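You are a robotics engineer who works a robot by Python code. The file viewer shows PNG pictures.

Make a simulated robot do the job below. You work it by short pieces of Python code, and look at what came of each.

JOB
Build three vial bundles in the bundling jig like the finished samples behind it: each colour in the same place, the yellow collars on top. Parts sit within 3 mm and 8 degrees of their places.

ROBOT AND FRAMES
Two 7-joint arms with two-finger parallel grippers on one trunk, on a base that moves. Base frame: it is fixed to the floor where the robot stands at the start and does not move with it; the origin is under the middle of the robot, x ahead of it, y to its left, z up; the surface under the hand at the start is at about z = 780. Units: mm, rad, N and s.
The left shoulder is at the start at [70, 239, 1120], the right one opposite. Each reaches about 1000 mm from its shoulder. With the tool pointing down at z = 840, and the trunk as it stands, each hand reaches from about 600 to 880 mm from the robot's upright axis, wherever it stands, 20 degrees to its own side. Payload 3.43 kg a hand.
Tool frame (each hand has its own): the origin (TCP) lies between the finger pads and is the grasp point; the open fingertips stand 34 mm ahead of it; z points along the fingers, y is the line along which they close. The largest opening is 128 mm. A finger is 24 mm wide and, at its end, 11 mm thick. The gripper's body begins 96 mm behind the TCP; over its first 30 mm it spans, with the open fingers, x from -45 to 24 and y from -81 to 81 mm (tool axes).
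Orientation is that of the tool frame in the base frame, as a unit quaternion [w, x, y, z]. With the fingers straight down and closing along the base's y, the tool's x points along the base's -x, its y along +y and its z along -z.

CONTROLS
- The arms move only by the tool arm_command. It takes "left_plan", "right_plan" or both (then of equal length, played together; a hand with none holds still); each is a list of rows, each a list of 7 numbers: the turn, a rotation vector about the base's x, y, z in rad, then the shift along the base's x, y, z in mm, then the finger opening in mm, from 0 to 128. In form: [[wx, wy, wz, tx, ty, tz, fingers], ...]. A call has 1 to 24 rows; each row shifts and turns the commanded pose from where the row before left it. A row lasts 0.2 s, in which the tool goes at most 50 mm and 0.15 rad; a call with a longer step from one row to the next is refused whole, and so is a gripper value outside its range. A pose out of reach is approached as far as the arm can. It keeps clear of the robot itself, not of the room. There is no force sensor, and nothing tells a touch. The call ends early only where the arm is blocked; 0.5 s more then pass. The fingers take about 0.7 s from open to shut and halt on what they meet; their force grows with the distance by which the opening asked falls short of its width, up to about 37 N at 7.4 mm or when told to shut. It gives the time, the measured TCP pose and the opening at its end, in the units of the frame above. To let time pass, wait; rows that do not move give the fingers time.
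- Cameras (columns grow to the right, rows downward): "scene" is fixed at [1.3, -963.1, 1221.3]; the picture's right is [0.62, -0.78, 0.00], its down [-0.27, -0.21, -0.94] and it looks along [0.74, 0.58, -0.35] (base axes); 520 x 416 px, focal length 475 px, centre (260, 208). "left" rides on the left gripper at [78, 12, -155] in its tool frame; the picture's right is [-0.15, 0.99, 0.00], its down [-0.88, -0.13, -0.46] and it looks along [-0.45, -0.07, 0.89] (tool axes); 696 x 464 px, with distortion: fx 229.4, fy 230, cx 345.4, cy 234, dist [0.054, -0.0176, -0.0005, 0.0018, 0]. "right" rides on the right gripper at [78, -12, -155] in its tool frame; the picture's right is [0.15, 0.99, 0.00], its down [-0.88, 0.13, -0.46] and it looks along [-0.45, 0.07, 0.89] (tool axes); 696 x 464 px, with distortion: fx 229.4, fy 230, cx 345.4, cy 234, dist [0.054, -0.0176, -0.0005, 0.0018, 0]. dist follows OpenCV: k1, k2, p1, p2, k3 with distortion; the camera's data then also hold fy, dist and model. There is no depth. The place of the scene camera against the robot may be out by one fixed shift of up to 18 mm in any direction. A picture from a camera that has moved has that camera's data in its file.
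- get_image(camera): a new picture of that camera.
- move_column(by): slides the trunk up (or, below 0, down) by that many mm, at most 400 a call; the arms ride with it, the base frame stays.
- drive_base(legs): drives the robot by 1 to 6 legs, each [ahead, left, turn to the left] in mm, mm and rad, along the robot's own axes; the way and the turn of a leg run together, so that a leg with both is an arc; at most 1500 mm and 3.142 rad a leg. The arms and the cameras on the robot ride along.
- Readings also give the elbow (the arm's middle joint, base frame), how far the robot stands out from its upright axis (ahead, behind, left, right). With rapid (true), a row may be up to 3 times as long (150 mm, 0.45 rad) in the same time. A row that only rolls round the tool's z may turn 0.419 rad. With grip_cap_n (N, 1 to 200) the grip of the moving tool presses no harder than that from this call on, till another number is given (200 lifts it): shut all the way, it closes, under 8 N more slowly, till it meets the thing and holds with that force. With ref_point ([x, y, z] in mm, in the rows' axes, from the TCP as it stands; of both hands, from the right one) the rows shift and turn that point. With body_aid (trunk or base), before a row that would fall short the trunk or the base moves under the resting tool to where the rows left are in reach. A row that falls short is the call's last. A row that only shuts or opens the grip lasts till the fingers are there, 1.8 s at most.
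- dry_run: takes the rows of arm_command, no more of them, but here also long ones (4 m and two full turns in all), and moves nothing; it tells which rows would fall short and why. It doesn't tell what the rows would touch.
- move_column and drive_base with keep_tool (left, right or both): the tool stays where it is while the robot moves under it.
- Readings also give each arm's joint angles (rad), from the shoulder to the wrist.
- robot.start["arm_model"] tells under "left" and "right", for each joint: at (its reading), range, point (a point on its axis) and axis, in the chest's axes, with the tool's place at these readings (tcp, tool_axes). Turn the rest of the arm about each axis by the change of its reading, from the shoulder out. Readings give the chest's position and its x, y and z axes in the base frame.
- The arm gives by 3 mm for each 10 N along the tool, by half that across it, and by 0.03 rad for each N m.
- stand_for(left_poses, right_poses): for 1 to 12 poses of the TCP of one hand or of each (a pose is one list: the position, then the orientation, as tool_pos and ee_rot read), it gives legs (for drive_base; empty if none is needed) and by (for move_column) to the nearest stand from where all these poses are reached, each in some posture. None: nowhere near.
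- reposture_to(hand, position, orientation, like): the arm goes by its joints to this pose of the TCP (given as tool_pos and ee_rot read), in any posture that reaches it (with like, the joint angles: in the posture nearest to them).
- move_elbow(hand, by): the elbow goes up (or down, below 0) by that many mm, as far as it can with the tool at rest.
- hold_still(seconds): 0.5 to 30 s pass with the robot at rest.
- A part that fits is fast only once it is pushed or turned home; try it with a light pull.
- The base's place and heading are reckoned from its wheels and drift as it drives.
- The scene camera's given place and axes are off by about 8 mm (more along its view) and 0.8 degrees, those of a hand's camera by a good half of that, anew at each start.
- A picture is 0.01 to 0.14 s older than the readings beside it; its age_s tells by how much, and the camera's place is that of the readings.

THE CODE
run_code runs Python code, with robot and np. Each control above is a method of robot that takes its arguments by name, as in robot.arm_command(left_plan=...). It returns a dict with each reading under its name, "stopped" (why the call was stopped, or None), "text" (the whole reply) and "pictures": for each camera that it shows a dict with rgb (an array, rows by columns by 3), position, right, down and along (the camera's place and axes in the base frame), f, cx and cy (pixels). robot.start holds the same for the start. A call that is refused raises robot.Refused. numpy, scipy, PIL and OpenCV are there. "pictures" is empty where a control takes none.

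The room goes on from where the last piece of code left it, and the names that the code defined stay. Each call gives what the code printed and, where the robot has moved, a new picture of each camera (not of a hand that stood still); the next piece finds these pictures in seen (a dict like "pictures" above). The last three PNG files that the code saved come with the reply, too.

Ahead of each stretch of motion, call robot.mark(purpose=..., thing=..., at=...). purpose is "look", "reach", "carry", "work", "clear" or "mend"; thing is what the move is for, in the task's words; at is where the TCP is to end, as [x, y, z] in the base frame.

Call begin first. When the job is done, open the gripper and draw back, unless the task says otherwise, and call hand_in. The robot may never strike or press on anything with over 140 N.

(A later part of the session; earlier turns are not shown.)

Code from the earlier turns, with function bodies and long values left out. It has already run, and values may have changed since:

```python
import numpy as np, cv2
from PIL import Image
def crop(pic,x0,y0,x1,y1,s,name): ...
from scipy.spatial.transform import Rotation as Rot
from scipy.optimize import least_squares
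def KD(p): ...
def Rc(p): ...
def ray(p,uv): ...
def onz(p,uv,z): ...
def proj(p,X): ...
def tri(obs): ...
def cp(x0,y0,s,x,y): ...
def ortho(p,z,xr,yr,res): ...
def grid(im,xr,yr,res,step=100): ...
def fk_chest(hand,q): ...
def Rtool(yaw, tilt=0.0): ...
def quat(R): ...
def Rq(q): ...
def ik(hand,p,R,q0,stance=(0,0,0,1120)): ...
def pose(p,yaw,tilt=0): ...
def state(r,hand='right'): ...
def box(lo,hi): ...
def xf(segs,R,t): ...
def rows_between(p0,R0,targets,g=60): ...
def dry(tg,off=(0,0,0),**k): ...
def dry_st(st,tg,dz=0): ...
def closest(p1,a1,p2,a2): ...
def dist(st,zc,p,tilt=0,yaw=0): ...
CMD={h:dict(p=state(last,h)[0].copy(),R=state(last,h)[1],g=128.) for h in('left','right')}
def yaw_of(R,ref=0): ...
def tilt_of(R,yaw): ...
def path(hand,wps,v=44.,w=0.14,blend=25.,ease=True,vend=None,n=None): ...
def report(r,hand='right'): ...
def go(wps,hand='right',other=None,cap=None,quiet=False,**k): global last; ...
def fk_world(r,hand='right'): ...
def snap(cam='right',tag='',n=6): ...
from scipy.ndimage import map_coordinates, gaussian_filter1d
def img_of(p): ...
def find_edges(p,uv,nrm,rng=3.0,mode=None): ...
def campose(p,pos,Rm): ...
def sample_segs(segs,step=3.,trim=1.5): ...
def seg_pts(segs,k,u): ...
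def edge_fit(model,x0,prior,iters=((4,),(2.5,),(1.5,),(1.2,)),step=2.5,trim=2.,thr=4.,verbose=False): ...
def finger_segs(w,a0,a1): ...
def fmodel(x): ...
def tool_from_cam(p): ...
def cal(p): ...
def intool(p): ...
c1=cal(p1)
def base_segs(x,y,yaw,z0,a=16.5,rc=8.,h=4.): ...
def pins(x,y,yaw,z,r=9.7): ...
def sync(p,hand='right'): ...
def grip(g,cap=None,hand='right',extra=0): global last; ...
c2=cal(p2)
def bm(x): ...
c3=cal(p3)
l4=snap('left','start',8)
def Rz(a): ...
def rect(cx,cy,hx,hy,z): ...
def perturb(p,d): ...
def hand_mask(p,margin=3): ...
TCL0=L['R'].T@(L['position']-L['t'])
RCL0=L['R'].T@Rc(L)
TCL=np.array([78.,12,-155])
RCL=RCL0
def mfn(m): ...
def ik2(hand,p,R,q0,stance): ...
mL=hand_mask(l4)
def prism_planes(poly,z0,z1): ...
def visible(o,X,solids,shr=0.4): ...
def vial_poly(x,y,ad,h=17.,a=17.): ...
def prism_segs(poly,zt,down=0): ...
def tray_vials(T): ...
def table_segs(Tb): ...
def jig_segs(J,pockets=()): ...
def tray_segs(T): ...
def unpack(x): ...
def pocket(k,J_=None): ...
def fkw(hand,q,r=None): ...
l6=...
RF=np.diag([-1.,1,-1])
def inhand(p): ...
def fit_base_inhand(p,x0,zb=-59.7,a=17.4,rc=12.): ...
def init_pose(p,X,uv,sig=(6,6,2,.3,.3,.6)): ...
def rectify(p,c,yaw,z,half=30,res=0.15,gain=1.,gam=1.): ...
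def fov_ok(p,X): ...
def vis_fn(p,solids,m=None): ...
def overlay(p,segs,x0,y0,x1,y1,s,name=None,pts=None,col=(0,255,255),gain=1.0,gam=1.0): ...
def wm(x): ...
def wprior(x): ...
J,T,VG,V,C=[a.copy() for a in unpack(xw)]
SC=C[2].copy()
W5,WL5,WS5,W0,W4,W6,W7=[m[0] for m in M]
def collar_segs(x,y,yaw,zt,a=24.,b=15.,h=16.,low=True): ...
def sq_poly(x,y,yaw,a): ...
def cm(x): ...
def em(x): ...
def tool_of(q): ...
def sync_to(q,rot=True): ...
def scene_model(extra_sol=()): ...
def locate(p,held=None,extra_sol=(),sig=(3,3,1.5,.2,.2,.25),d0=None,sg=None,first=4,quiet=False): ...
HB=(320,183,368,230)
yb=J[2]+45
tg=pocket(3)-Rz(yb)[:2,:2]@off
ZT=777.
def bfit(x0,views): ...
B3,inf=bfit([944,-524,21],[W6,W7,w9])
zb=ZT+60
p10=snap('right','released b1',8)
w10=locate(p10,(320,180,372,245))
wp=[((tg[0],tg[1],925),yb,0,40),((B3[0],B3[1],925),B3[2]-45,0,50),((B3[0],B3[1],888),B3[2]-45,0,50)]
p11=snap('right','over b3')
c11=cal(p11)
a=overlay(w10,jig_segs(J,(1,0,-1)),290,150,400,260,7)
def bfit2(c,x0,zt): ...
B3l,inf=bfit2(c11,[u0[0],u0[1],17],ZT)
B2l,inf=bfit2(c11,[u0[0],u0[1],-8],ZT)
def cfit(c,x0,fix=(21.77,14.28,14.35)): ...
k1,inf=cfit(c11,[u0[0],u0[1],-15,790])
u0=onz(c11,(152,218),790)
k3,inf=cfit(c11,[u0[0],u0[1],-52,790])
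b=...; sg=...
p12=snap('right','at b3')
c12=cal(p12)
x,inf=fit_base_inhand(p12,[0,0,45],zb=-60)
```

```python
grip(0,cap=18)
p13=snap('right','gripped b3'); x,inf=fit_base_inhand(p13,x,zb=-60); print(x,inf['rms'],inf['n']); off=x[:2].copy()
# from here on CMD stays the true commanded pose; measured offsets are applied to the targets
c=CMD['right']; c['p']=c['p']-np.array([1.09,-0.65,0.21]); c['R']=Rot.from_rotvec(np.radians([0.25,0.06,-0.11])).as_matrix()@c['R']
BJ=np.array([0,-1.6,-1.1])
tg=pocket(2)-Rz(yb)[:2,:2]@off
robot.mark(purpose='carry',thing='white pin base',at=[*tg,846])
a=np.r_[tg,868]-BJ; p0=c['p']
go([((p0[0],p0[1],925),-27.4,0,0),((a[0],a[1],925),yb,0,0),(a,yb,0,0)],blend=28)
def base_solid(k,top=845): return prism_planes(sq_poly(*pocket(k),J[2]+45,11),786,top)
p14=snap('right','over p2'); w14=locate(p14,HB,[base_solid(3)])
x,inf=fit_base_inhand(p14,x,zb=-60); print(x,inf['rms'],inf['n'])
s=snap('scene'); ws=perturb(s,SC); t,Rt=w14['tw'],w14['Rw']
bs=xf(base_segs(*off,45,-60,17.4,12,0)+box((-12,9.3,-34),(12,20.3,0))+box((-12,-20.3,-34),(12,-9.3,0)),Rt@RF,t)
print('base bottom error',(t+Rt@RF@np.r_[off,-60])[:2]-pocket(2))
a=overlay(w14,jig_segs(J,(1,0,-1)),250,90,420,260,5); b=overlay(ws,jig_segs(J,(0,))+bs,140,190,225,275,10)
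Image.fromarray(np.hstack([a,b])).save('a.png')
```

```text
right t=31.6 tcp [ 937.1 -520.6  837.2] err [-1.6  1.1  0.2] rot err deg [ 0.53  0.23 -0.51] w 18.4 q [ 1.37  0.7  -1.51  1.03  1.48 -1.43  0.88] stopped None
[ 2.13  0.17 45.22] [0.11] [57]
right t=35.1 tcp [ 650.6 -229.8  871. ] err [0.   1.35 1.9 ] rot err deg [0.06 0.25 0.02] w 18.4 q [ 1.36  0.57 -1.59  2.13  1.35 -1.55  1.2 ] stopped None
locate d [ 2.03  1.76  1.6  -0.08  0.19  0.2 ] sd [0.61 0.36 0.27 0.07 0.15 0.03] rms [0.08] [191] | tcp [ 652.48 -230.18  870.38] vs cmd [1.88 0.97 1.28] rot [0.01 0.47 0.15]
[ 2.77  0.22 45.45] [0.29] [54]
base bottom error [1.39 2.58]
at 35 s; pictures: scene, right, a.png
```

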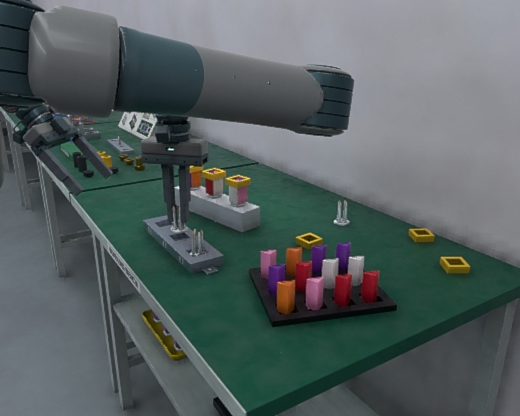

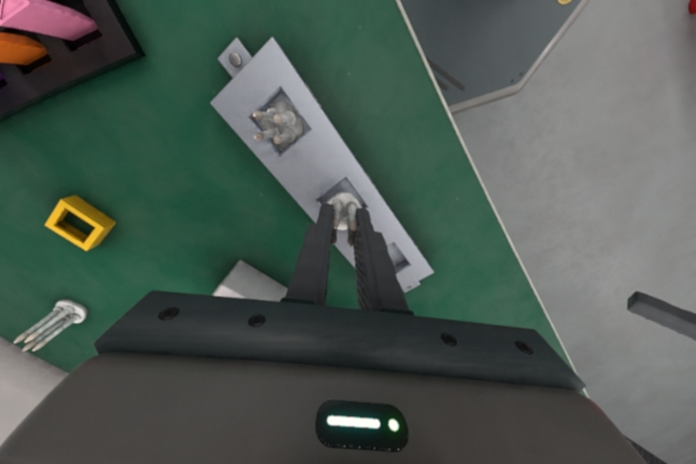

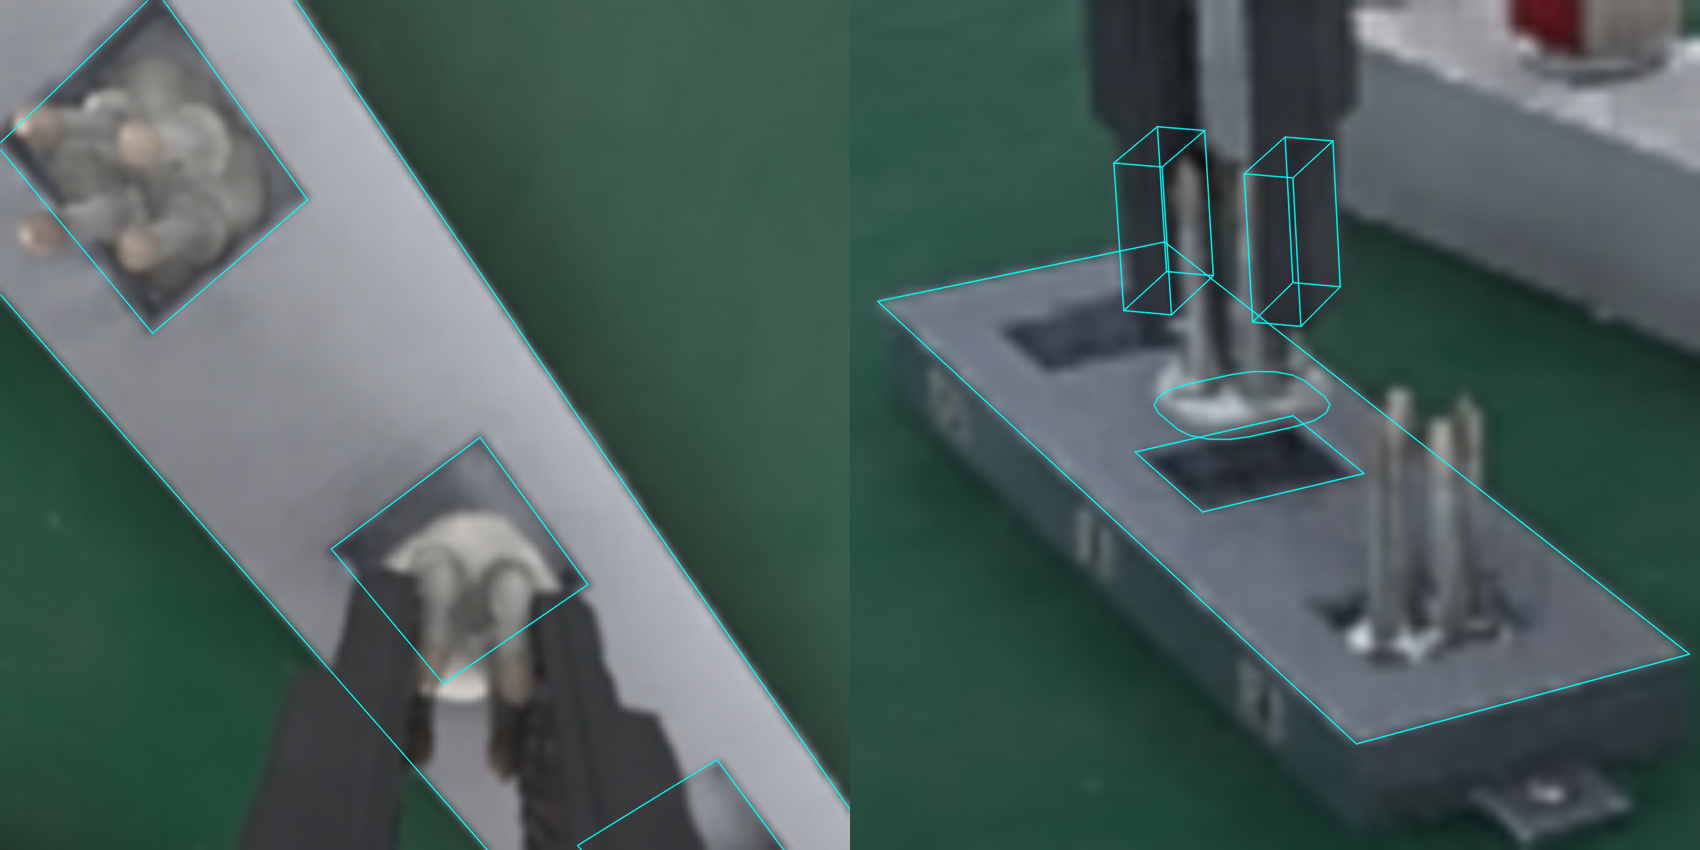

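```python
c=CMD['right']; p0=c['p'].copy(); dz=p0[2]-w14['tw'][2]
xy=p0[:2]-np.array([1.6,2.6])
go([((*xy,862+dz),yb,0,0),((*xy,844.5+dz),yb,0,0)],v=10,blend=3)
p15=snap('right','in p2'); w15=locate(p15,HB,[base_solid(3)])
t,Rt=w15['tw'],w15['Rw']; print('base bottom',(t+Rt@RF@np.r_[off,-60])-np.r_[pocket(2),0])
overlay(w15,jig_segs(J,(1,0,-1)),230,80,420,260,5,'a.png')
```

```text
right t=36.2 tcp [ 648.9 -233.4  844.7] err [-0.1   0.35  1.48] rot err deg [0.06 0.25 0.02] w 18.4 q [ 1.32  0.57 -1.61  2.12  1.3  -1.53  1.19] stopped None
locate d [ 1.38  1.72 -0.1  -0.09  0.04  0.04] sd [0.58 0.39 0.28 0.08 0.16 0.03] rms [0.06] [173] | tcp [ 651.15 -233.84  844.53] vs cmd [ 2.15 -0.09  1.3 ] rot [-0.09  0.36  0.1 ]
base bottom [  0.17  -1.18 784.51]
at 36 s; pictures: scene, right, a.png
```

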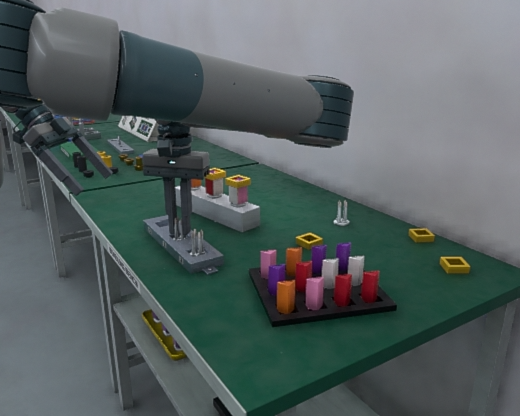

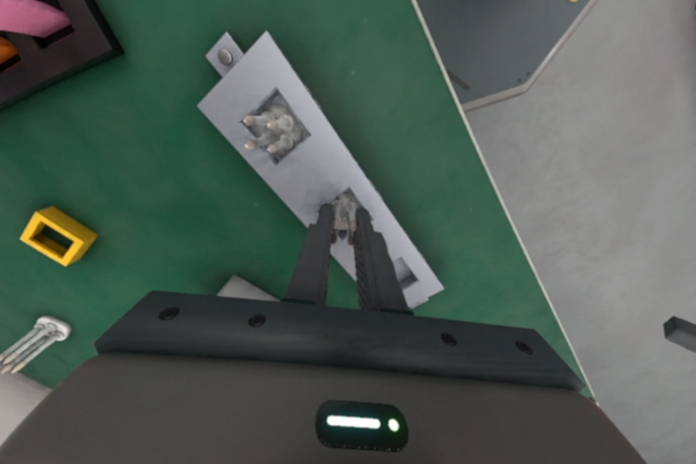

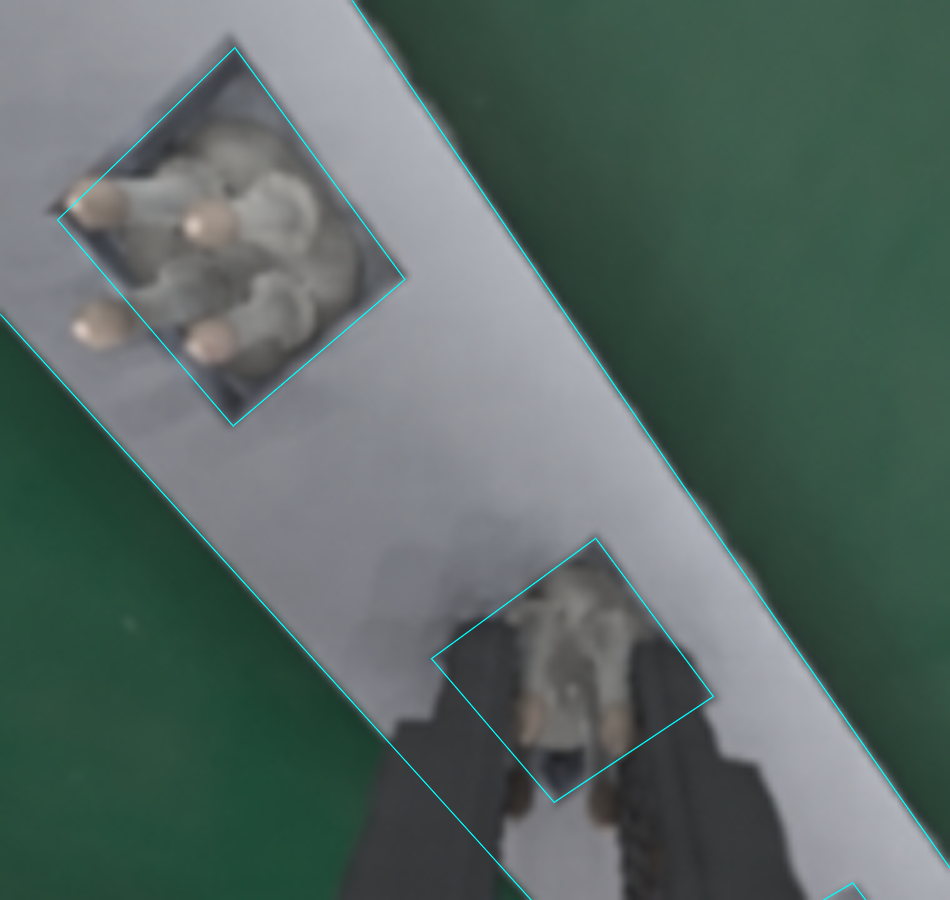

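```python
robot.mark(purpose='clear',thing='white pin base',at=[*xy,930])
grip(36)
robot.mark(purpose='reach',thing='white pin base',at=[984,-448,837])
go([((*xy,930),yb,0,40),((790,-365,935),None,0,None),((984,-448,925),40,0,50),((984,-448,885),40,0,48)],blend=32)
p16=snap('right','over b2'); c16=cal(p16); print(c16['tt'],c16['tt']-CMD['right']['p'])
B2l,inf=bfit2(c16,B2l[:3],776.); print(B2l,inf['sd'],inf['rms'])
overlay(c16,base_segs(*B2l[:3],776,17.4,12,3)+list(zip(pins(*B2l[:3],776+5,10),pins(*B2l[:3],776+57,10))),290,150,400,260,7,'a.png')
```

```text
right t=36.7 tcp [ 649.6 -232.7  843.4] err [0.6  1.05 0.18] rot err deg [0.04 0.36 0.02] w 36.2 q [ 1.32  0.57 -1.61  2.12  1.3  -1.53  1.19] stopped None
right t=40.3 tcp [ 985.5 -447.9  883.4] err [ 1.5  0.1 -1.6] rot err deg [ 0.18  0.19 -0.23] w 49.5 q [ 1.45  0.5  -1.52  0.8   1.5  -1.48 -0.32] stopped None
[ 986.81 -448.91  884.2 ] [ 2.81 -0.91 -0.8 ]
[ 984.89 -449.15   -6.51   17.71] [0.07 0.08 0.82 0.04] [0.08]
at 40 s; pictures: scene, right, a.png
```

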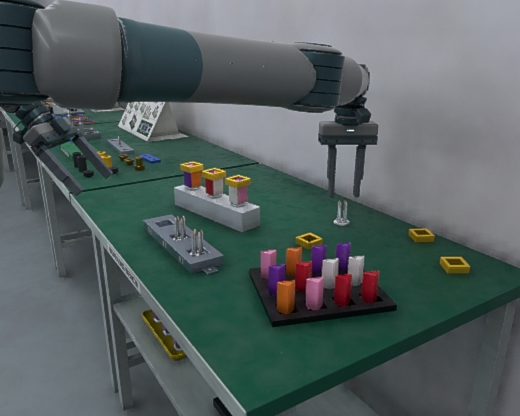

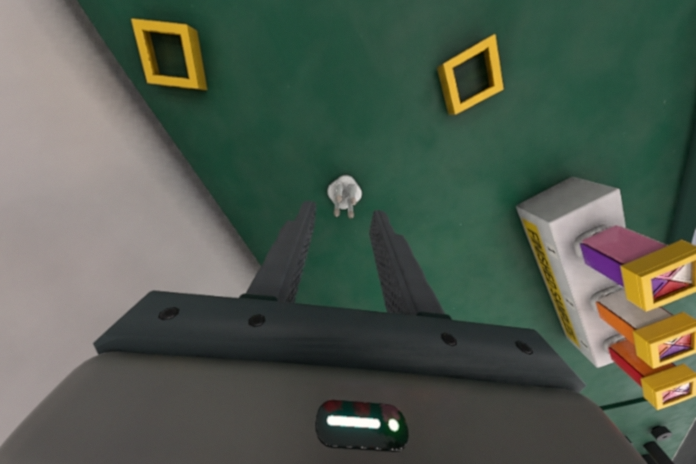

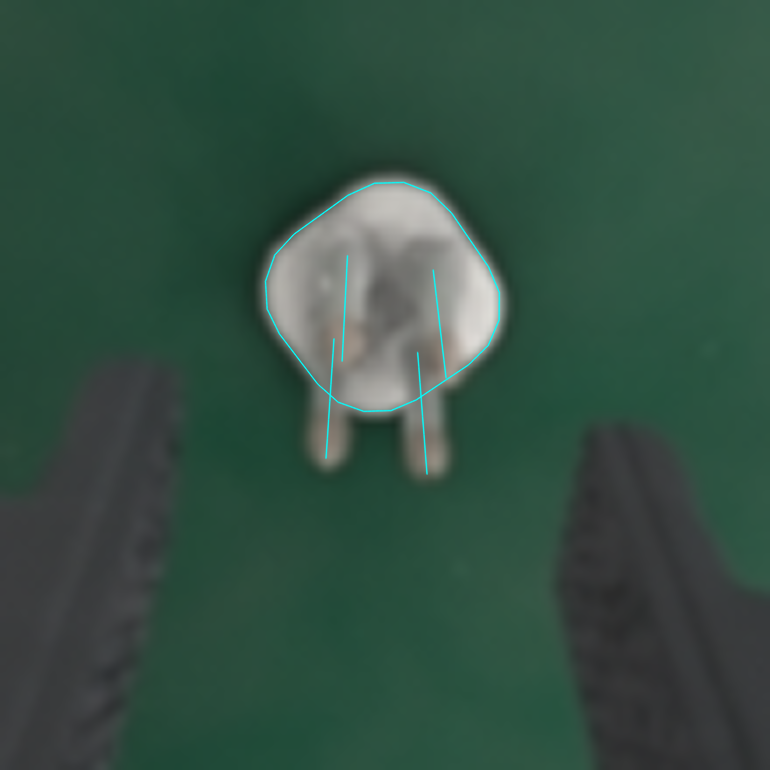

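```python
go([((983.2,-448.3,837.3),39,0,36)],v=30)
p17=snap('right','at b2'); x,inf=fit_base_inhand(p17,[0,0,45],zb=-60); print(cal(p17)['tt'],x,inf['rms'],inf['n'])
if abs(x[0])<3.5 and abs(x[1])<3:
    grip(0,cap=18)
    p18=snap('right','gripped b2'); x,inf=fit_base_inhand(p18,[x[0],0,45],zb=-60); print(x,inf['rms'],inf['n']); off=x[:2].copy()
    BJ=np.array([1.7,0.6,1.2])
    tg=pocket(1)-Rz(yb)[:2,:2]@off; a=np.r_[tg,868]-BJ; p0=CMD['right']['p']
    robot.mark(purpose='carry',thing='white pin base',at=[*tg,845])
    go([((p0[0],p0[1],925),39,0,0),((770,-335,930),None,0,0),((a[0],a[1],925),yb,0,0),(a,yb,0,0)],blend=30)
    p19=snap('right','over p1'); w19=locate(p19,HB,[base_solid(3),base_solid(2)])
    x,inf=fit_base_inhand(p19,x,zb=-60); print(x,inf['rms'],inf['n'])
    t,Rt=w19['tw'],w19['Rw']; print('base bottom',(t+Rt@RF@np.r_[off,-60])-np.r_[pocket(1),0])
    overlay(w19,jig_segs(J,(1,0,-1)),130,0,420,260,4,'a.png')
overlay(p16,[],500,160,696,420,4,'b.png')
```

```text
right t=41.4 tcp [ 983.4 -447.   837.3] err [0.2 1.3 0. ] rot err deg [-0.01  0.36 -0.1 ] w 36.4 q [ 1.38  0.47 -1.51  0.75  1.48 -1.43 -0.33] stopped None
[ 985.06 -447.62  837.86] [-0.58 -0.4  44.48] [0.22] [90]
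right t=43.1 tcp [ 983.5 -447.3  837.1] err [ 0.3  1.  -0.2] rot err deg [ 0.03  0.25 -0.1 ] w 18.3 q [ 1.38  0.47 -1.51  0.75  1.48 -1.43 -0.33] stopped None
[-0.13  0.13 44.68] [0.12] [62]
right t=47.2 tcp [ 682.2 -148.   867.2] err [ 0.73 -0.31  0.4 ] rot err deg [ 0.25 -0.06 -0.34] w 18.3 q [ 1.38  0.37 -1.59  1.93  1.37 -1.54  1.2 ] stopped None
locate d [ 0.41  2.02  1.45 -0.13  0.    0.05] sd [0.68 0.73 0.37 0.14 0.18 0.04] rms [0.04] [142] | tcp [ 683.5  -146.87  867.45] vs cmd [2.03 0.83 0.65] rot [ 0.12 -0.01 -0.17]
[ 0.2   0.21 45.59] [0.18] [61]
base bottom [  0.34   0.35 807.45]
at 47 s; pictures: scene, right, a.png, b.png
```

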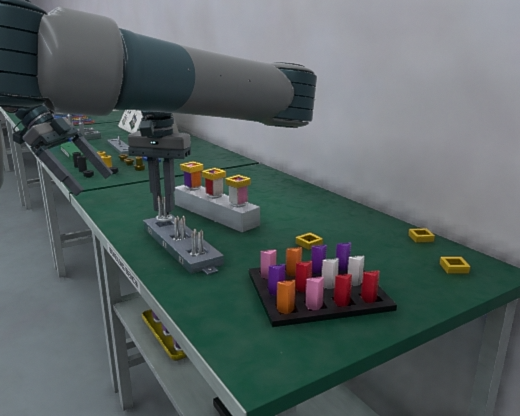

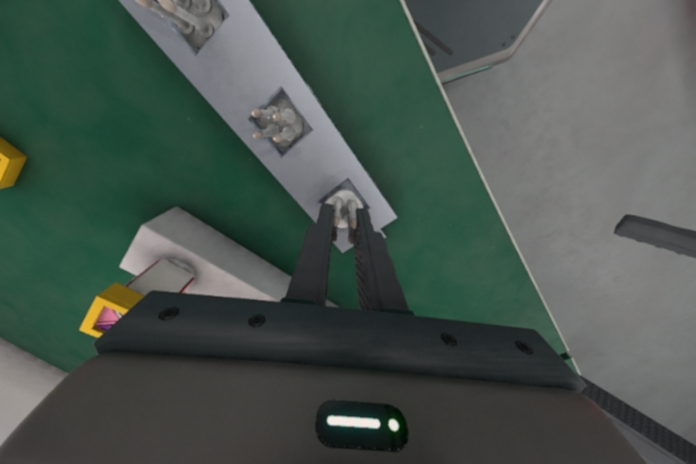

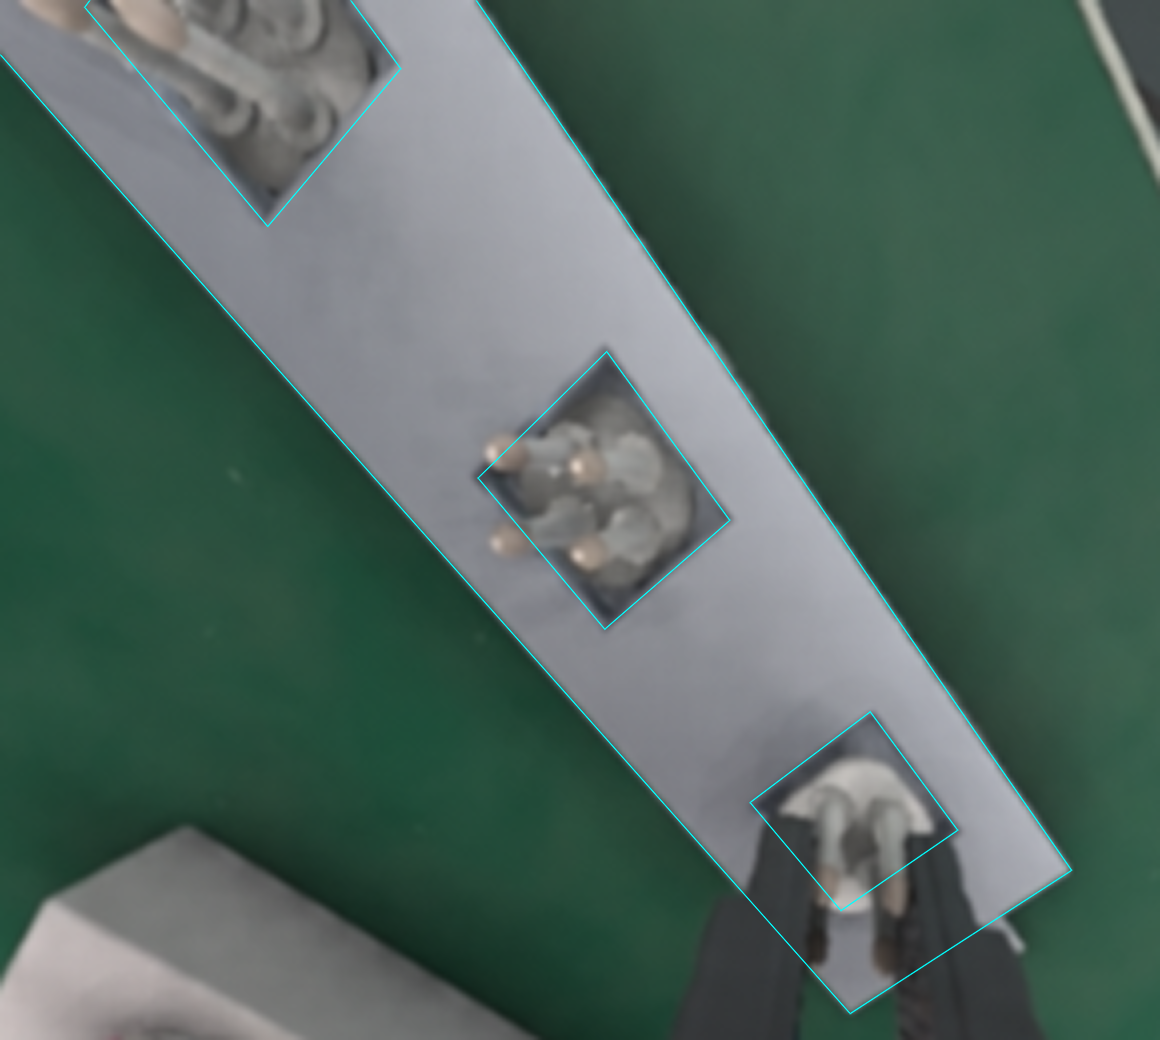

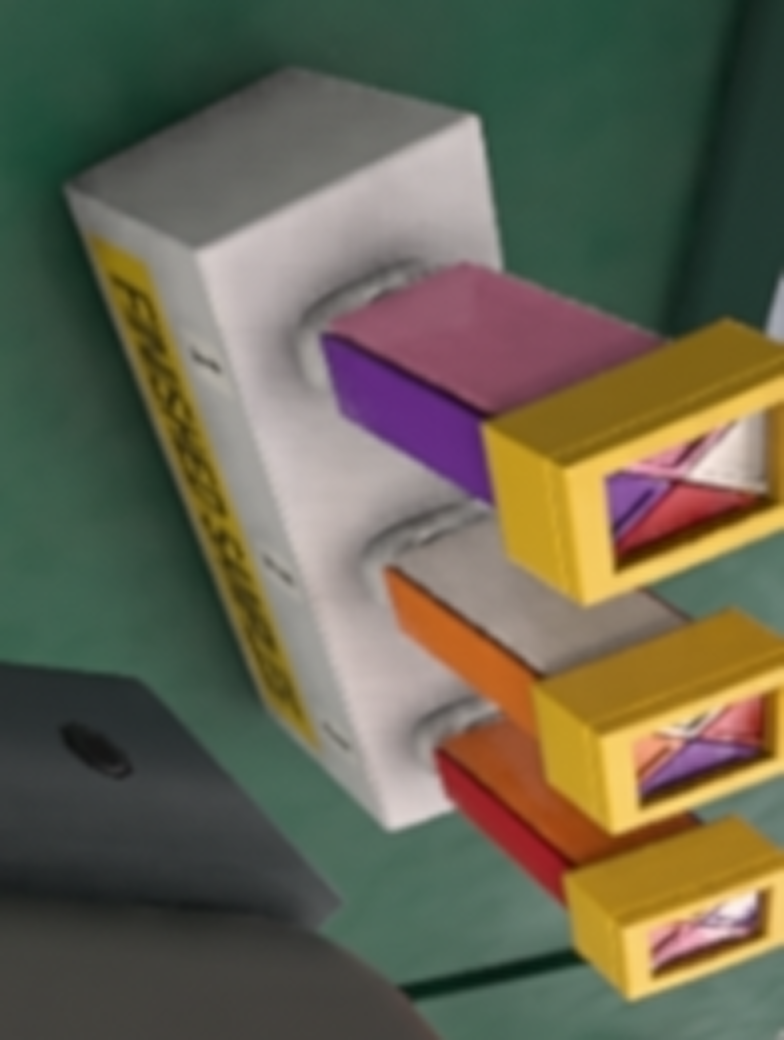

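```python
def rect_plane(p,o,ex,ez,w,h,res=0.2,gain=1.,gam=1.):
    nx,nz=int(w/res),int(h/res); U,Vv=np.meshgrid((np.arange(nx)+.5)*res,h-(np.arange(nz)+.5)*res)
    pts=np.array(o)+U.ravel()[:,None]*ex+Vv.ravel()[:,None]*ez
    uv=proj(p,pts).astype(np.float32)
    im=cv2.remap(p['rgb'],uv[:,0].reshape(nz,nx),uv[:,1].reshape(nz,nx),cv2.INTER_CUBIC)
    return np.clip(255*(im/255.*gain)**gam,0,255).astype(np.uint8)
ez=np.array([0,0,1.])
# jig front face as seen from the robot: left = +y
o=np.r_[J[:2],775]+Rz(J[2])@[-J[5]/2,J[4]/2,0]; ex=Rz(J[2])@[0,-1,0]
cl4=campose(l4,l4['position']-Rc(l4)@RCL0.T@(TCL0-TCL)+[0,-5,0],Rc(l4))
cl6=campose(l6,l6['position']-Rc(l6)@RCL0.T@(TCL0-TCL)+[0,-5,0],Rc(l6))
ims=[rect_plane(p,o,ex,ez,J[4],26,0.2,1.8) for p in (perturb(c1,np.array([0,-5,0,0,0,0.])),perturb(c2,np.array([0,-5,0,0,0,0.])),perturb(c3,np.array([0,-5,0,0,0,0.])),cl4,cl6,WS5)]
Image.fromarray(np.vstack(ims)).save('a.png')
A=onz(c16,cp(500,160,4,67,188),776); B=onz(c16,cp(500,160,4,290,67),776); print(A,B)
print(tri([(WL5,cp(305,200,8,92,355)),(WS5,cp(160,150,10,998,570))]),tri([(WL5,cp(305,200,8,95,150)),(WS5,cp(160,150,10,828,632))]))
Bt=onz(c16,cp(500,160,4,202,250),826); Ct=onz(c16,cp(500,160,4,393,830),826); print(Bt,Ct)
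ex=(Ct-Bt)/np.linalg.norm(Ct-Bt)
c17=cal(p17)
ims=[rect_plane(p,np.r_[Bt[:2],772]-ex*5,ex,ez,280,58,0.2,1.3) for p in (c16,c17,cal(p18))]
Image.fromarray(np.vstack(ims)).save('b.png')
```

```text
[ 845.38 -297.9   776.  ] [ 786.11 -291.9   776.  ]
(array([ 851.11, -301.9 ,  824.47]), [array([ 0.2, -0.3]), array([ 0.3, -0.1])]) (array([ 793.21, -294.88,  823.68]), [array([-0.2,  0.3]), array([-0.3,  0.2])])
[ 844.87 -300.47  826.  ] [879.72 -29.76 826.  ]
at 47 s; pictures: a.png, b.png
```

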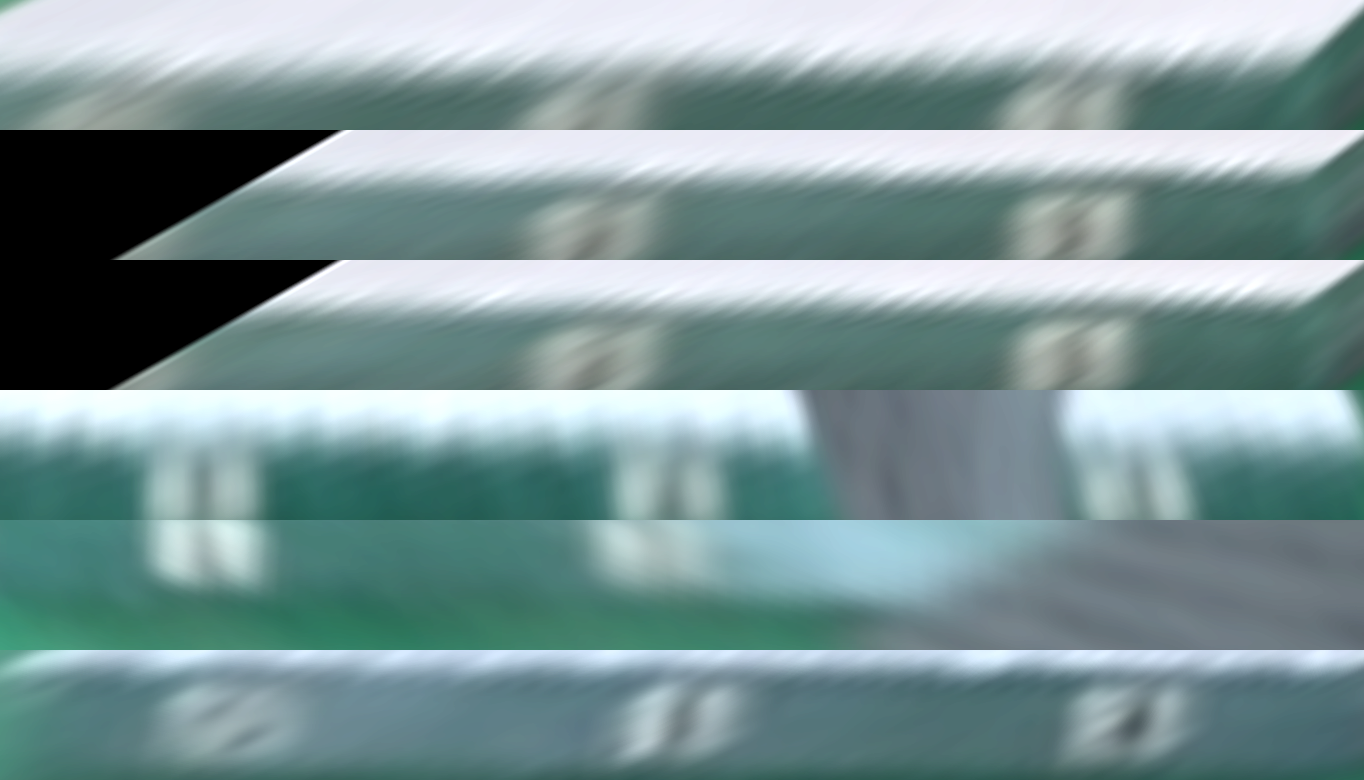

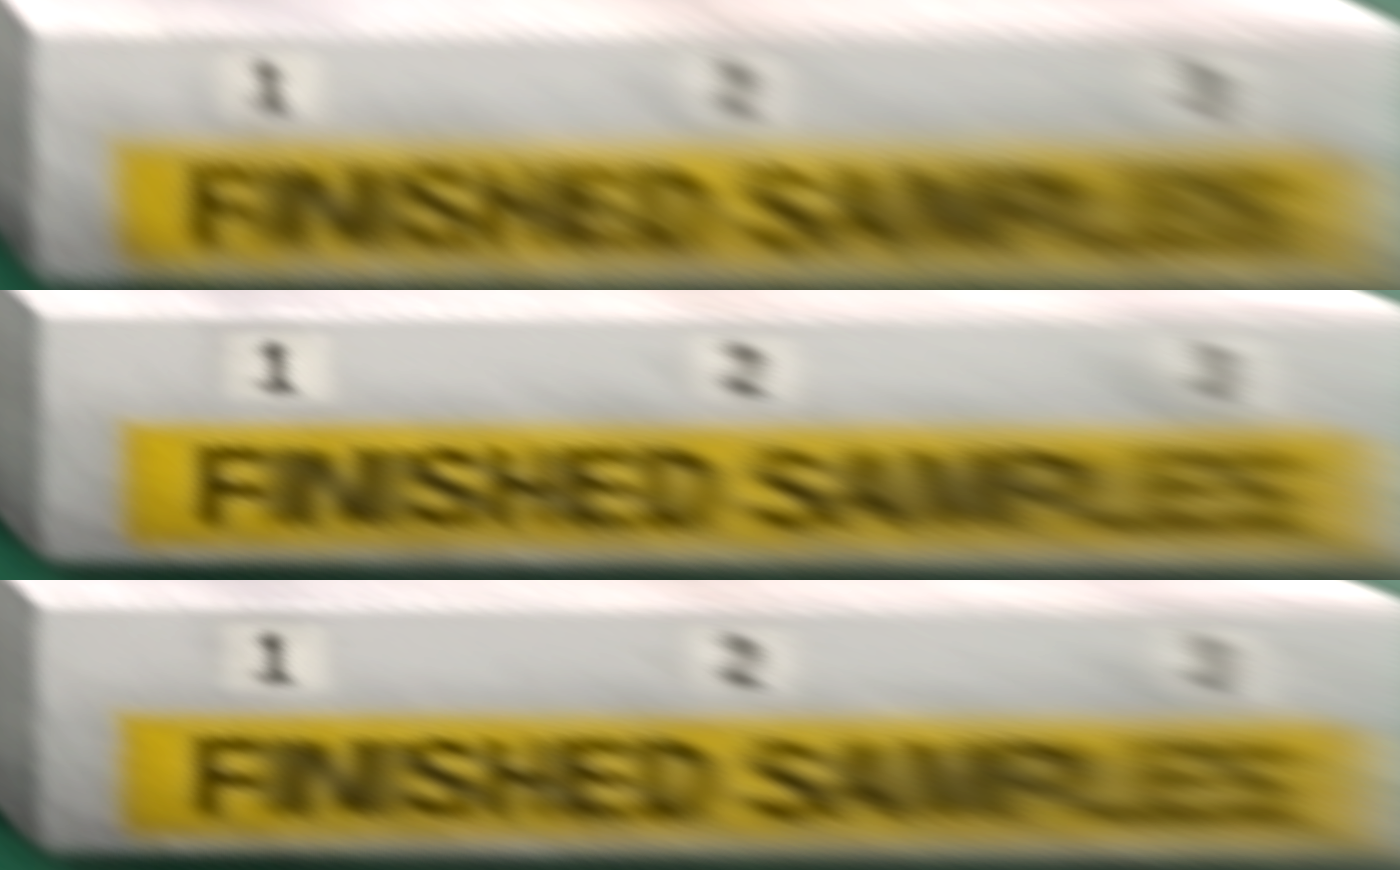

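```python
l7=snap('left','parked',16)
def loc_generic(p,d0=np.zeros(6),sig=(6,6,3,.5,.5,.5),m=None):
    m=hand_mask(p) if m is None else m; sg=jig_segs(J)
    def f(d):
        q=perturb(p,d); return [(q,sg,vis_fn(q,[],m))]
    d,inf=edge_fit(f,d0,lambda d:d/np.array(sig),iters=((4,),(2.5,),(1.5,)),step=3,trim=2.5,thr=4)
    print(d,inf['rms'],inf['n']); return perturb(p,d)
cl7=campose(l7,l7['position']-Rc(l7)@RCL0.T@(TCL0-TCL)+[0,-5,0],Rc(l7))
vs=[loc_generic(p) for p in (perturb(c1,np.array([0,-5,0,0,0,0.])),perturb(c2,np.array([0,-5,0,0,0,0.])),cl4,cl7)]+[WS5]
ex=Rz(J[2])@[0,-1,0]; rowsim=[]
for p in vs:
    row=[]
    for k in (1,2,3):
        o=np.r_[pocket(k),774]+Rz(J[2])@[-J[5]/2,20,0]
        im=rect_plane(p,o,ex,ez,40,28,0.125).astype(float); g=im.mean(2); g=(g-np.percentile(g,5))/(np.percentile(g[60:],99.5)-np.percentile(g,5)+1e-6)
        row.append(np.clip(g*255,0,255).astype(np.uint8))
    rowsim.append(np.hstack(row))
Image.fromarray(np.vstack(rowsim)).save('a.png')
im=overlay(l7,[],265,195,375,280,10,gain=1.3); Image.fromarray(im[::-1,::-1]).save('b.png')
```

```text
[ 1.68 -2.33 -0.47  0.02 -0.05 -0.27] [0.05] [221]
[ 0.56 -2.63 -0.22  0.01  0.06 -0.34] [0.06] [144]
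[ 9.1  -5.08 -1.26 -0.06  0.8   0.01] [0.1] [161]
[-1.98 -1.76 -3.08  0.26  0.29  0.2 ] [0.11] [182]
at 47 s; pictures: a.png, b.png
```

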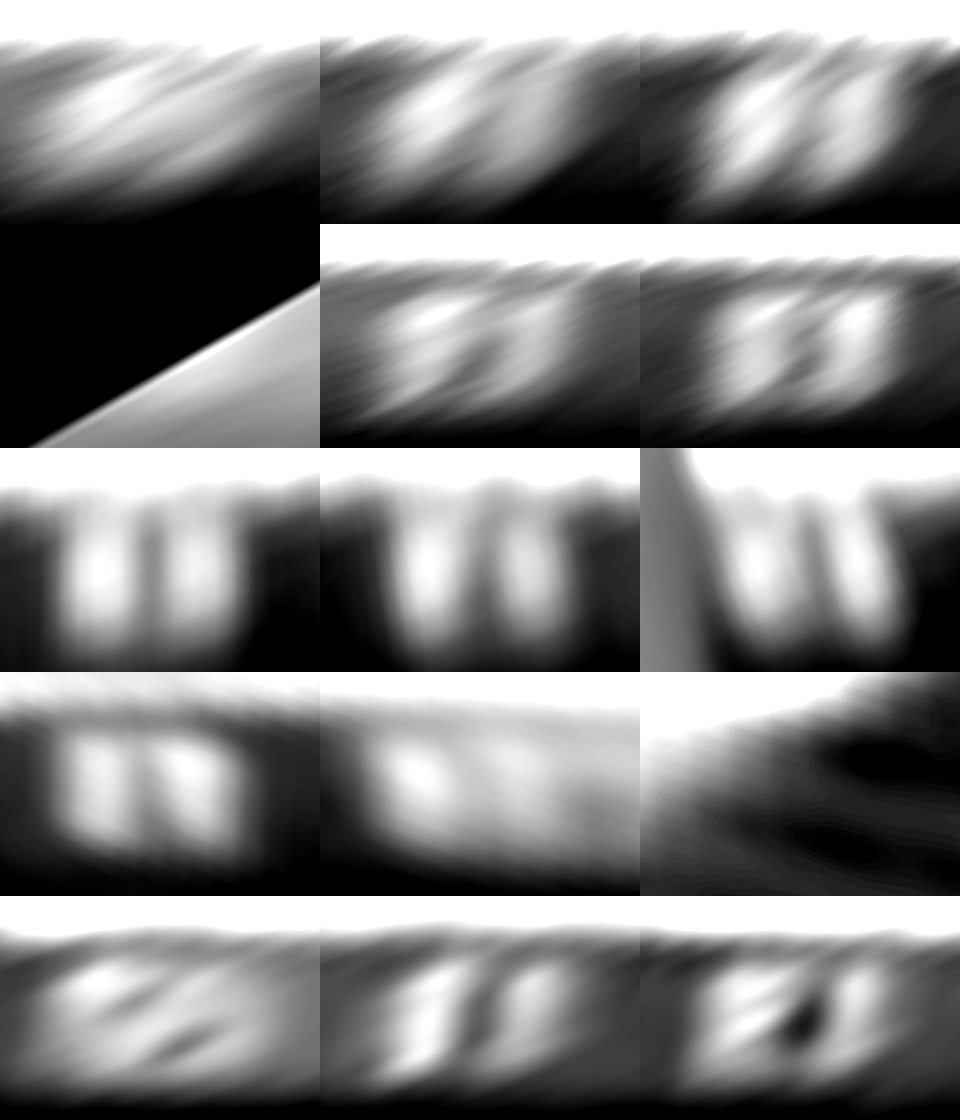

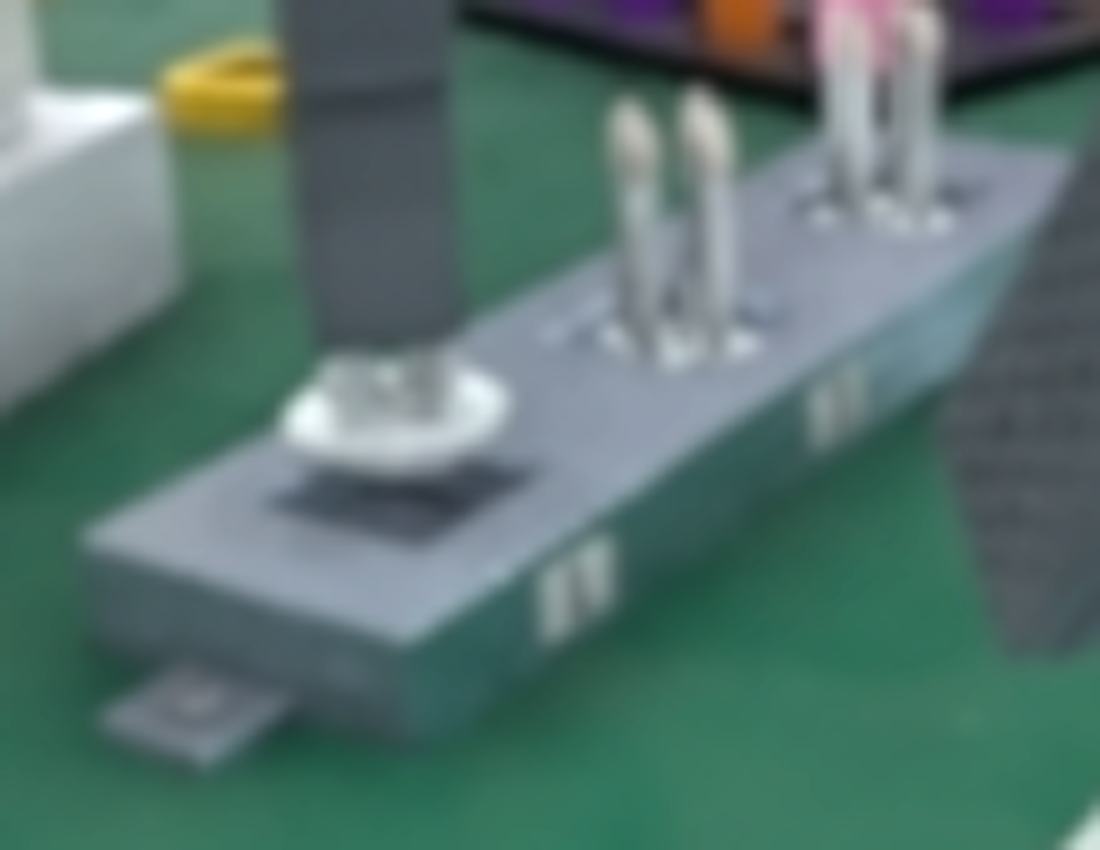

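```python
from PIL import ImageDraw, ImageFont
import glob,os
fonts=glob.glob('/usr/share/fonts/**/DejaVuSans-Bold.ttf',recursive=True)
try:
    import matplotlib; fonts+=glob.glob(os.path.dirname(matplotlib.__file__)+'/**/DejaVuSans-Bold.ttf',recursive=True)
except Exception as e: print(e)
print(fonts)
def digit_tex(ch,res=0.1,W=24,H=20,dh=10.):
    n=(int(W/res),int(H/res)); im=Image.new('L',(400,400),0); d=ImageDraw.Draw(im)
    if fonts: d.text((200,200),ch,fill=255,font=ImageFont.truetype(fonts[0],200),anchor='mm'); a=np.array(im)
    else:
        a=np.zeros((400,400),np.uint8); th=32
        if ch=='1':
            cv2.rectangle(a,(184,127),(219,273),255,-1); cv2.rectangle(a,(153,247),(252,273),255,-1); cv2.fillPoly(a,[np.array([(152,134),(186,127),(186,154),(152,161)])],255)
        elif ch=='2':
            cv2.polylines(a,[np.array([(158,148),(190,138),(220,144),(232,168),(222,192),(165,252)])],False,255,th); cv2.rectangle(a,(146,246),(252,273),255,-1)
        else:
            cv2.polylines(a,[np.array([(162,143),(195,138),(222,146),(228,166),(215,188),(188,195),(220,202),(235,226),(224,252),(190,262),(156,254)])],False,255,28)
    ys,xs=np.nonzero(a>128); a=a[ys.min():ys.max()+1,:]; a=a[:,100:300]; s=dh/res/a.shape[0]
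    a=cv2.resize(a,None,fx=s,fy=s,interpolation=cv2.INTER_AREA)/255.
    out=np.zeros((n[1],n[0])); r0=(n[1]-a.shape[0])//2; c0=(n[0]-a.shape[1])//2; out[r0:r0+a.shape[0],c0:c0+a.shape[1]]=a; return out
TEX={ch:digit_tex(ch) for ch in '123'}
nrm=Rz(J[2])@[-1,0,0]
def tagfit(p,k,ch):
    cen=np.r_[pocket(k),787.5]+nrm*(J[5]/2+0.3); uc=proj(p,cen); h=12; ss=4
    x0,y0=int(uc[0])-h,int(uc[1])-h
    gx,gy=np.meshgrid(x0+(np.arange(2*h*ss)+.5)/ss-.5,y0+(np.arange(2*h*ss)+.5)/ss-.5)
    d=ray(p,np.c_[gx.ravel(),gy.ravel()]); X=p['position']+d*(((cen-p['position'])@nrm)/(d@nrm))[:,None]
    U=((X-cen)@ex).reshape(gx.shape); Z=(X-cen)[:,2].reshape(gx.shape)
    obs=img_of(p)[y0:y0+2*h,x0:x0+2*h,0]
    dn=lambda a:a.reshape(2*h,ss,2*h,ss).mean((1,3))
    sel=(np.abs(dn(U))<16)&(dn(Z)>-11)&(dn(Z)<10)
    sm=lambda v:np.clip(v/0.8+.5,0,1)
    def f(x):
        u,z=U-x[0],Z-x[1]; tag=sm(x[3]-np.abs(u))*sm(x[4]-np.abs(z))
        ink=map_coordinates(TEX[ch],[100-z*10/x[5],120+u*10/x[5]],order=1); top=sm(z-x[6])
        A=np.stack([dn(cv2.GaussianBlur(a,(0,0),abs(x[2])*ss+.1))[sel] for a in (tag*(1-.9*ink),top,np.ones_like(u))],1)
        co=np.linalg.lstsq(A,obs[sel],rcond=None)[0]
        return np.r_[A@co-obs[sel],3*(x[3]-11),3*(x[4]-7),30*(x[5]-1),1*(x[6]-10)]
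    r=least_squares(f,[0,0,.8,11,7,1,10],diff_step=None,x_scale=[1,1,.2,1,1,.1,1],method='trf',jac='3-point')
    return np.sqrt(2*r.cost/sel.sum())
for nm,p,ks in (('right1',vs[0],(1,2,3)),('right2',vs[1],(2,3)),('left0',vs[2],(1,2)),('leftpark',vs[3],(1,2)),('scene',WS5,(1,2,3))):
    for k in ks: print(nm,'pocket',{1:'left',2:'mid',3:'right'}[k],{ch:round(tagfit(p,k,ch),2) for ch in '123'})
o=np.r_[J[:2],772]+Rz(J[2])@[J[5]/2,-J[4]/2,0]
ims=[rect_plane(W5,o,-ex,ez,J[4],30,0.2,1.6)]
o2=np.array([793,-295,772.]); e2=np.array([np.sin(np.radians(7)),np.cos(np.radians(7)),0])
ims+=[rect_plane(p,o2+e2*J[4],-e2,ez,J[4],56,0.2,1.2) for p in (WL5,WS5)]
Image.fromarray(np.vstack(ims)).save('a.png')
```

```text
No module named 'matplotlib'
[]
right1 pocket left {'1': np.float64(3.33), '2': np.float64(3.29), '3': np.float64(3.35)}
right1 pocket mid {'1': np.float64(4.69), '2': np.float64(3.94), '3': np.float64(3.71)}
right1 pocket right {'1': np.float64(3.84), '2': np.float64(3.85), '3': np.float64(3.68)}
right2 pocket mid {'1': np.float64(4.38), '2': np.float64(4.37), '3': np.float64(4.36)}
right2 pocket right {'1': np.float64(3.78), '2': np.float64(4.15), '3': np.float64(3.94)}
left0 pocket left {'1': np.float64(2.66), '2': np.float64(2.81), '3': np.float64(2.62)}
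left0 pocket mid {'1': np.float64(3.47), '2': np.float64(3.31), '3': np.float64(3.27)}
leftpark pocket left {'1': np.float64(2.87), '2': np.float64(3.16), '3': np.float64(3.61)}
leftpark pocket mid {'1': np.float64(3.97), '2': np.float64(3.92), '3': np.float64(3.82)}
scene pocket left {'1': np.float64(3.7), '2': np.float64(3.95), '3': np.float64(4.47)}
scene pocket mid {'1': np.float64(6.58), '2': np.float64(6.48), '3': np.float64(6.92)}
scene pocket right {'1': np.float64(6.29), '2': np.float64(6.0), '3': np.float64(6.33)}
at 47 s; pictures: a.png
```

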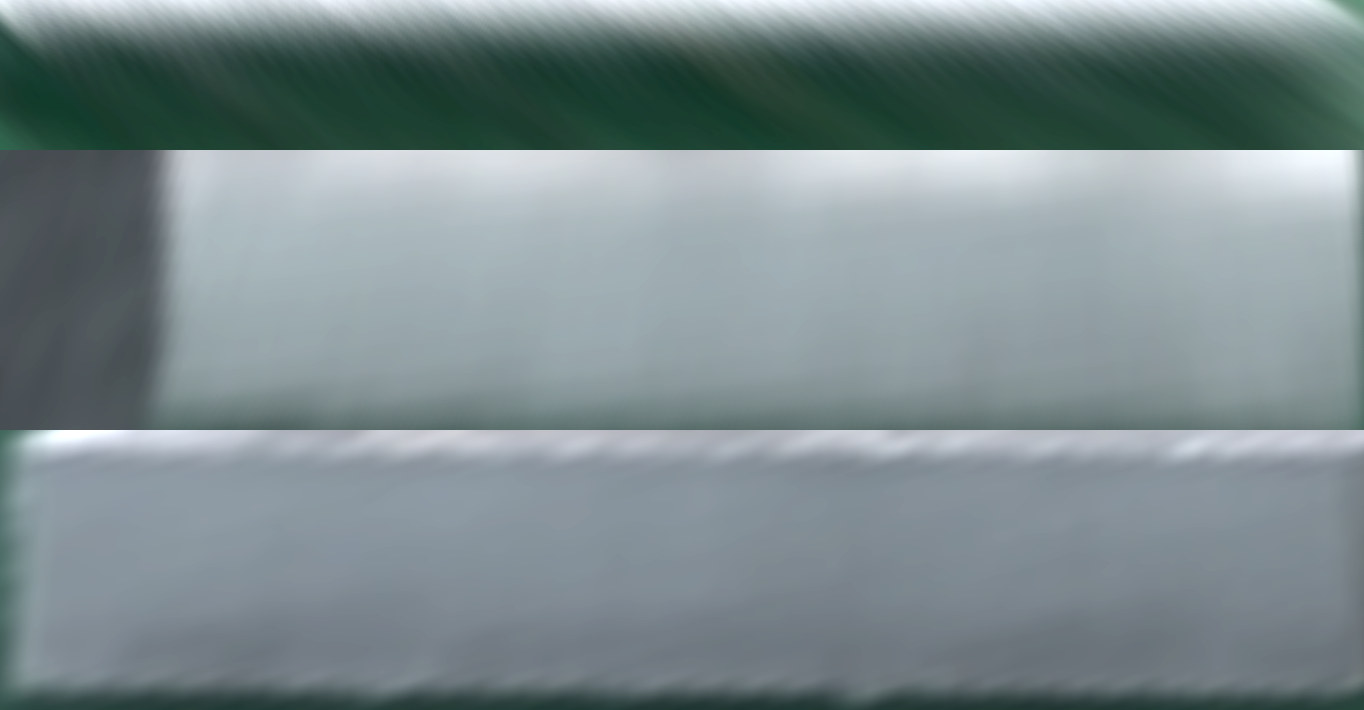

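```python
c=CMD['right']; p0=c['p'].copy(); dz=p0[2]-w19['tw'][2]
robot.mark(purpose='carry',thing='white pin base',at=[p0[0],p0[1],844.5])
go([((p0[0]-.3,p0[1]-.3,844.3+dz),yb,0,0)],v=10)
p20=snap('right','in p1'); w20=locate(p20,HB,[base_solid(3),base_solid(2)])
t,Rt=w20['tw'],w20['Rw']; print('base bottom',(t+Rt@RF@np.r_[off,-60])-np.r_[pocket(1),0])
rng=np.random.default_rng(0); best=[]
tags=np.array([np.r_[pocket(k),787.5]+nrm*J[5]/2 for k in(1,2,3)]); tops=np.array([np.r_[pocket(k),z] for k in(1,2,3) for z in(800,865)])
hp=np.array([[x,y,z] for x in(-12,12) for y in(-75,75) for z in(34,-30)]+[[x,y,-96] for x in(-45,24) for y in(-84,84)]+[[110,12,-155]],float)
shL=np.array([222,79,1200.])
for i in range(20000):
    pos=rng.uniform([480,-20,830],[720,200,950]); y=rng.uniform(-60,10); tl=rng.uniform(20,70); Rt=Rtool(y,tl)
    H=hp@Rt.T+pos; dd=np.hypot(*(H[:,:2]-pocket(1)).T)
    if (dd<np.where(H[:,2]>900,190,130)).any() or H[:,2].min()<820 or np.linalg.norm(pos-236*Rt[:,2]-shL)<365: continue
    q=campose(l4,pos+Rt@TCL,Rt@RCL); X=np.vstack([tags,tops]); uv=proj(q,X)
    if not fov_ok(q,X).all() or uv[:,0].min()<15 or uv[:,1].min()<15 or uv[:,1].max()>450 or uv[:,0].max()>680: continue
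    if not mL[uv[:,1].astype(int),uv[:,0].astype(int)].all(): continue
    A=np.stack([proj(q,tags[0]+ex)-uv[0],proj(q,tags[0]+ez)-uv[0]]); sv=np.linalg.svd(A)[1]
    best.append((sv[1],sv[0],*pos,y,tl))
best=np.array(sorted(best)[::-1]); print(best[:8])
q=cl7; A=np.stack([proj(q,tags[0]+ex)-proj(q,tags[0]),proj(q,tags[0]+ez)-proj(q,tags[0])]); print('now',np.linalg.svd(A)[1])
```

```text
right t=48.2 tcp [ 680.9 -148.3  845.1] err [-0.27 -0.31  1.45] rot err deg [ 0.25 -0.06 -0.34] w 18.3 q [ 1.35  0.36 -1.61  1.91  1.33 -1.52  1.2 ] stopped None
locate d [ 1.74  2.72  2.21 -0.1  -0.04  0.07] sd [0.6  0.66 0.35 0.13 0.18 0.04] rms [0.04] [139] | tcp [ 682.95 -147.24  845.53] vs cmd [1.78 0.75 1.87] rot [ 0.05  0.01 -0.14]
base bottom [ -0.23  -0.1  785.53]
[[  0.77   0.94 684.12  92.37 867.06 -27.57  66.43]
 [  0.72   0.85 674.13 130.   850.17 -24.25  56.96]
 [  0.7    0.84 668.78 147.95 870.21 -25.87  67.56]
 [  0.69   0.82 660.34 114.55 858.05 -27.18  64.82]
 [  0.68   0.8  662.04 160.82 872.41 -25.55  66.51]
 [  0.67   0.87 687.03  92.44 860.3  -28.48  53.76]
 [  0.66   0.84 689.4  124.01 901.92 -28.67  60.71]
 [  0.65   0.82 661.75 107.57 862.59 -30.31  67.08]]
now [0.6 0.3]
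at 48 s; pictures: scene, right
```

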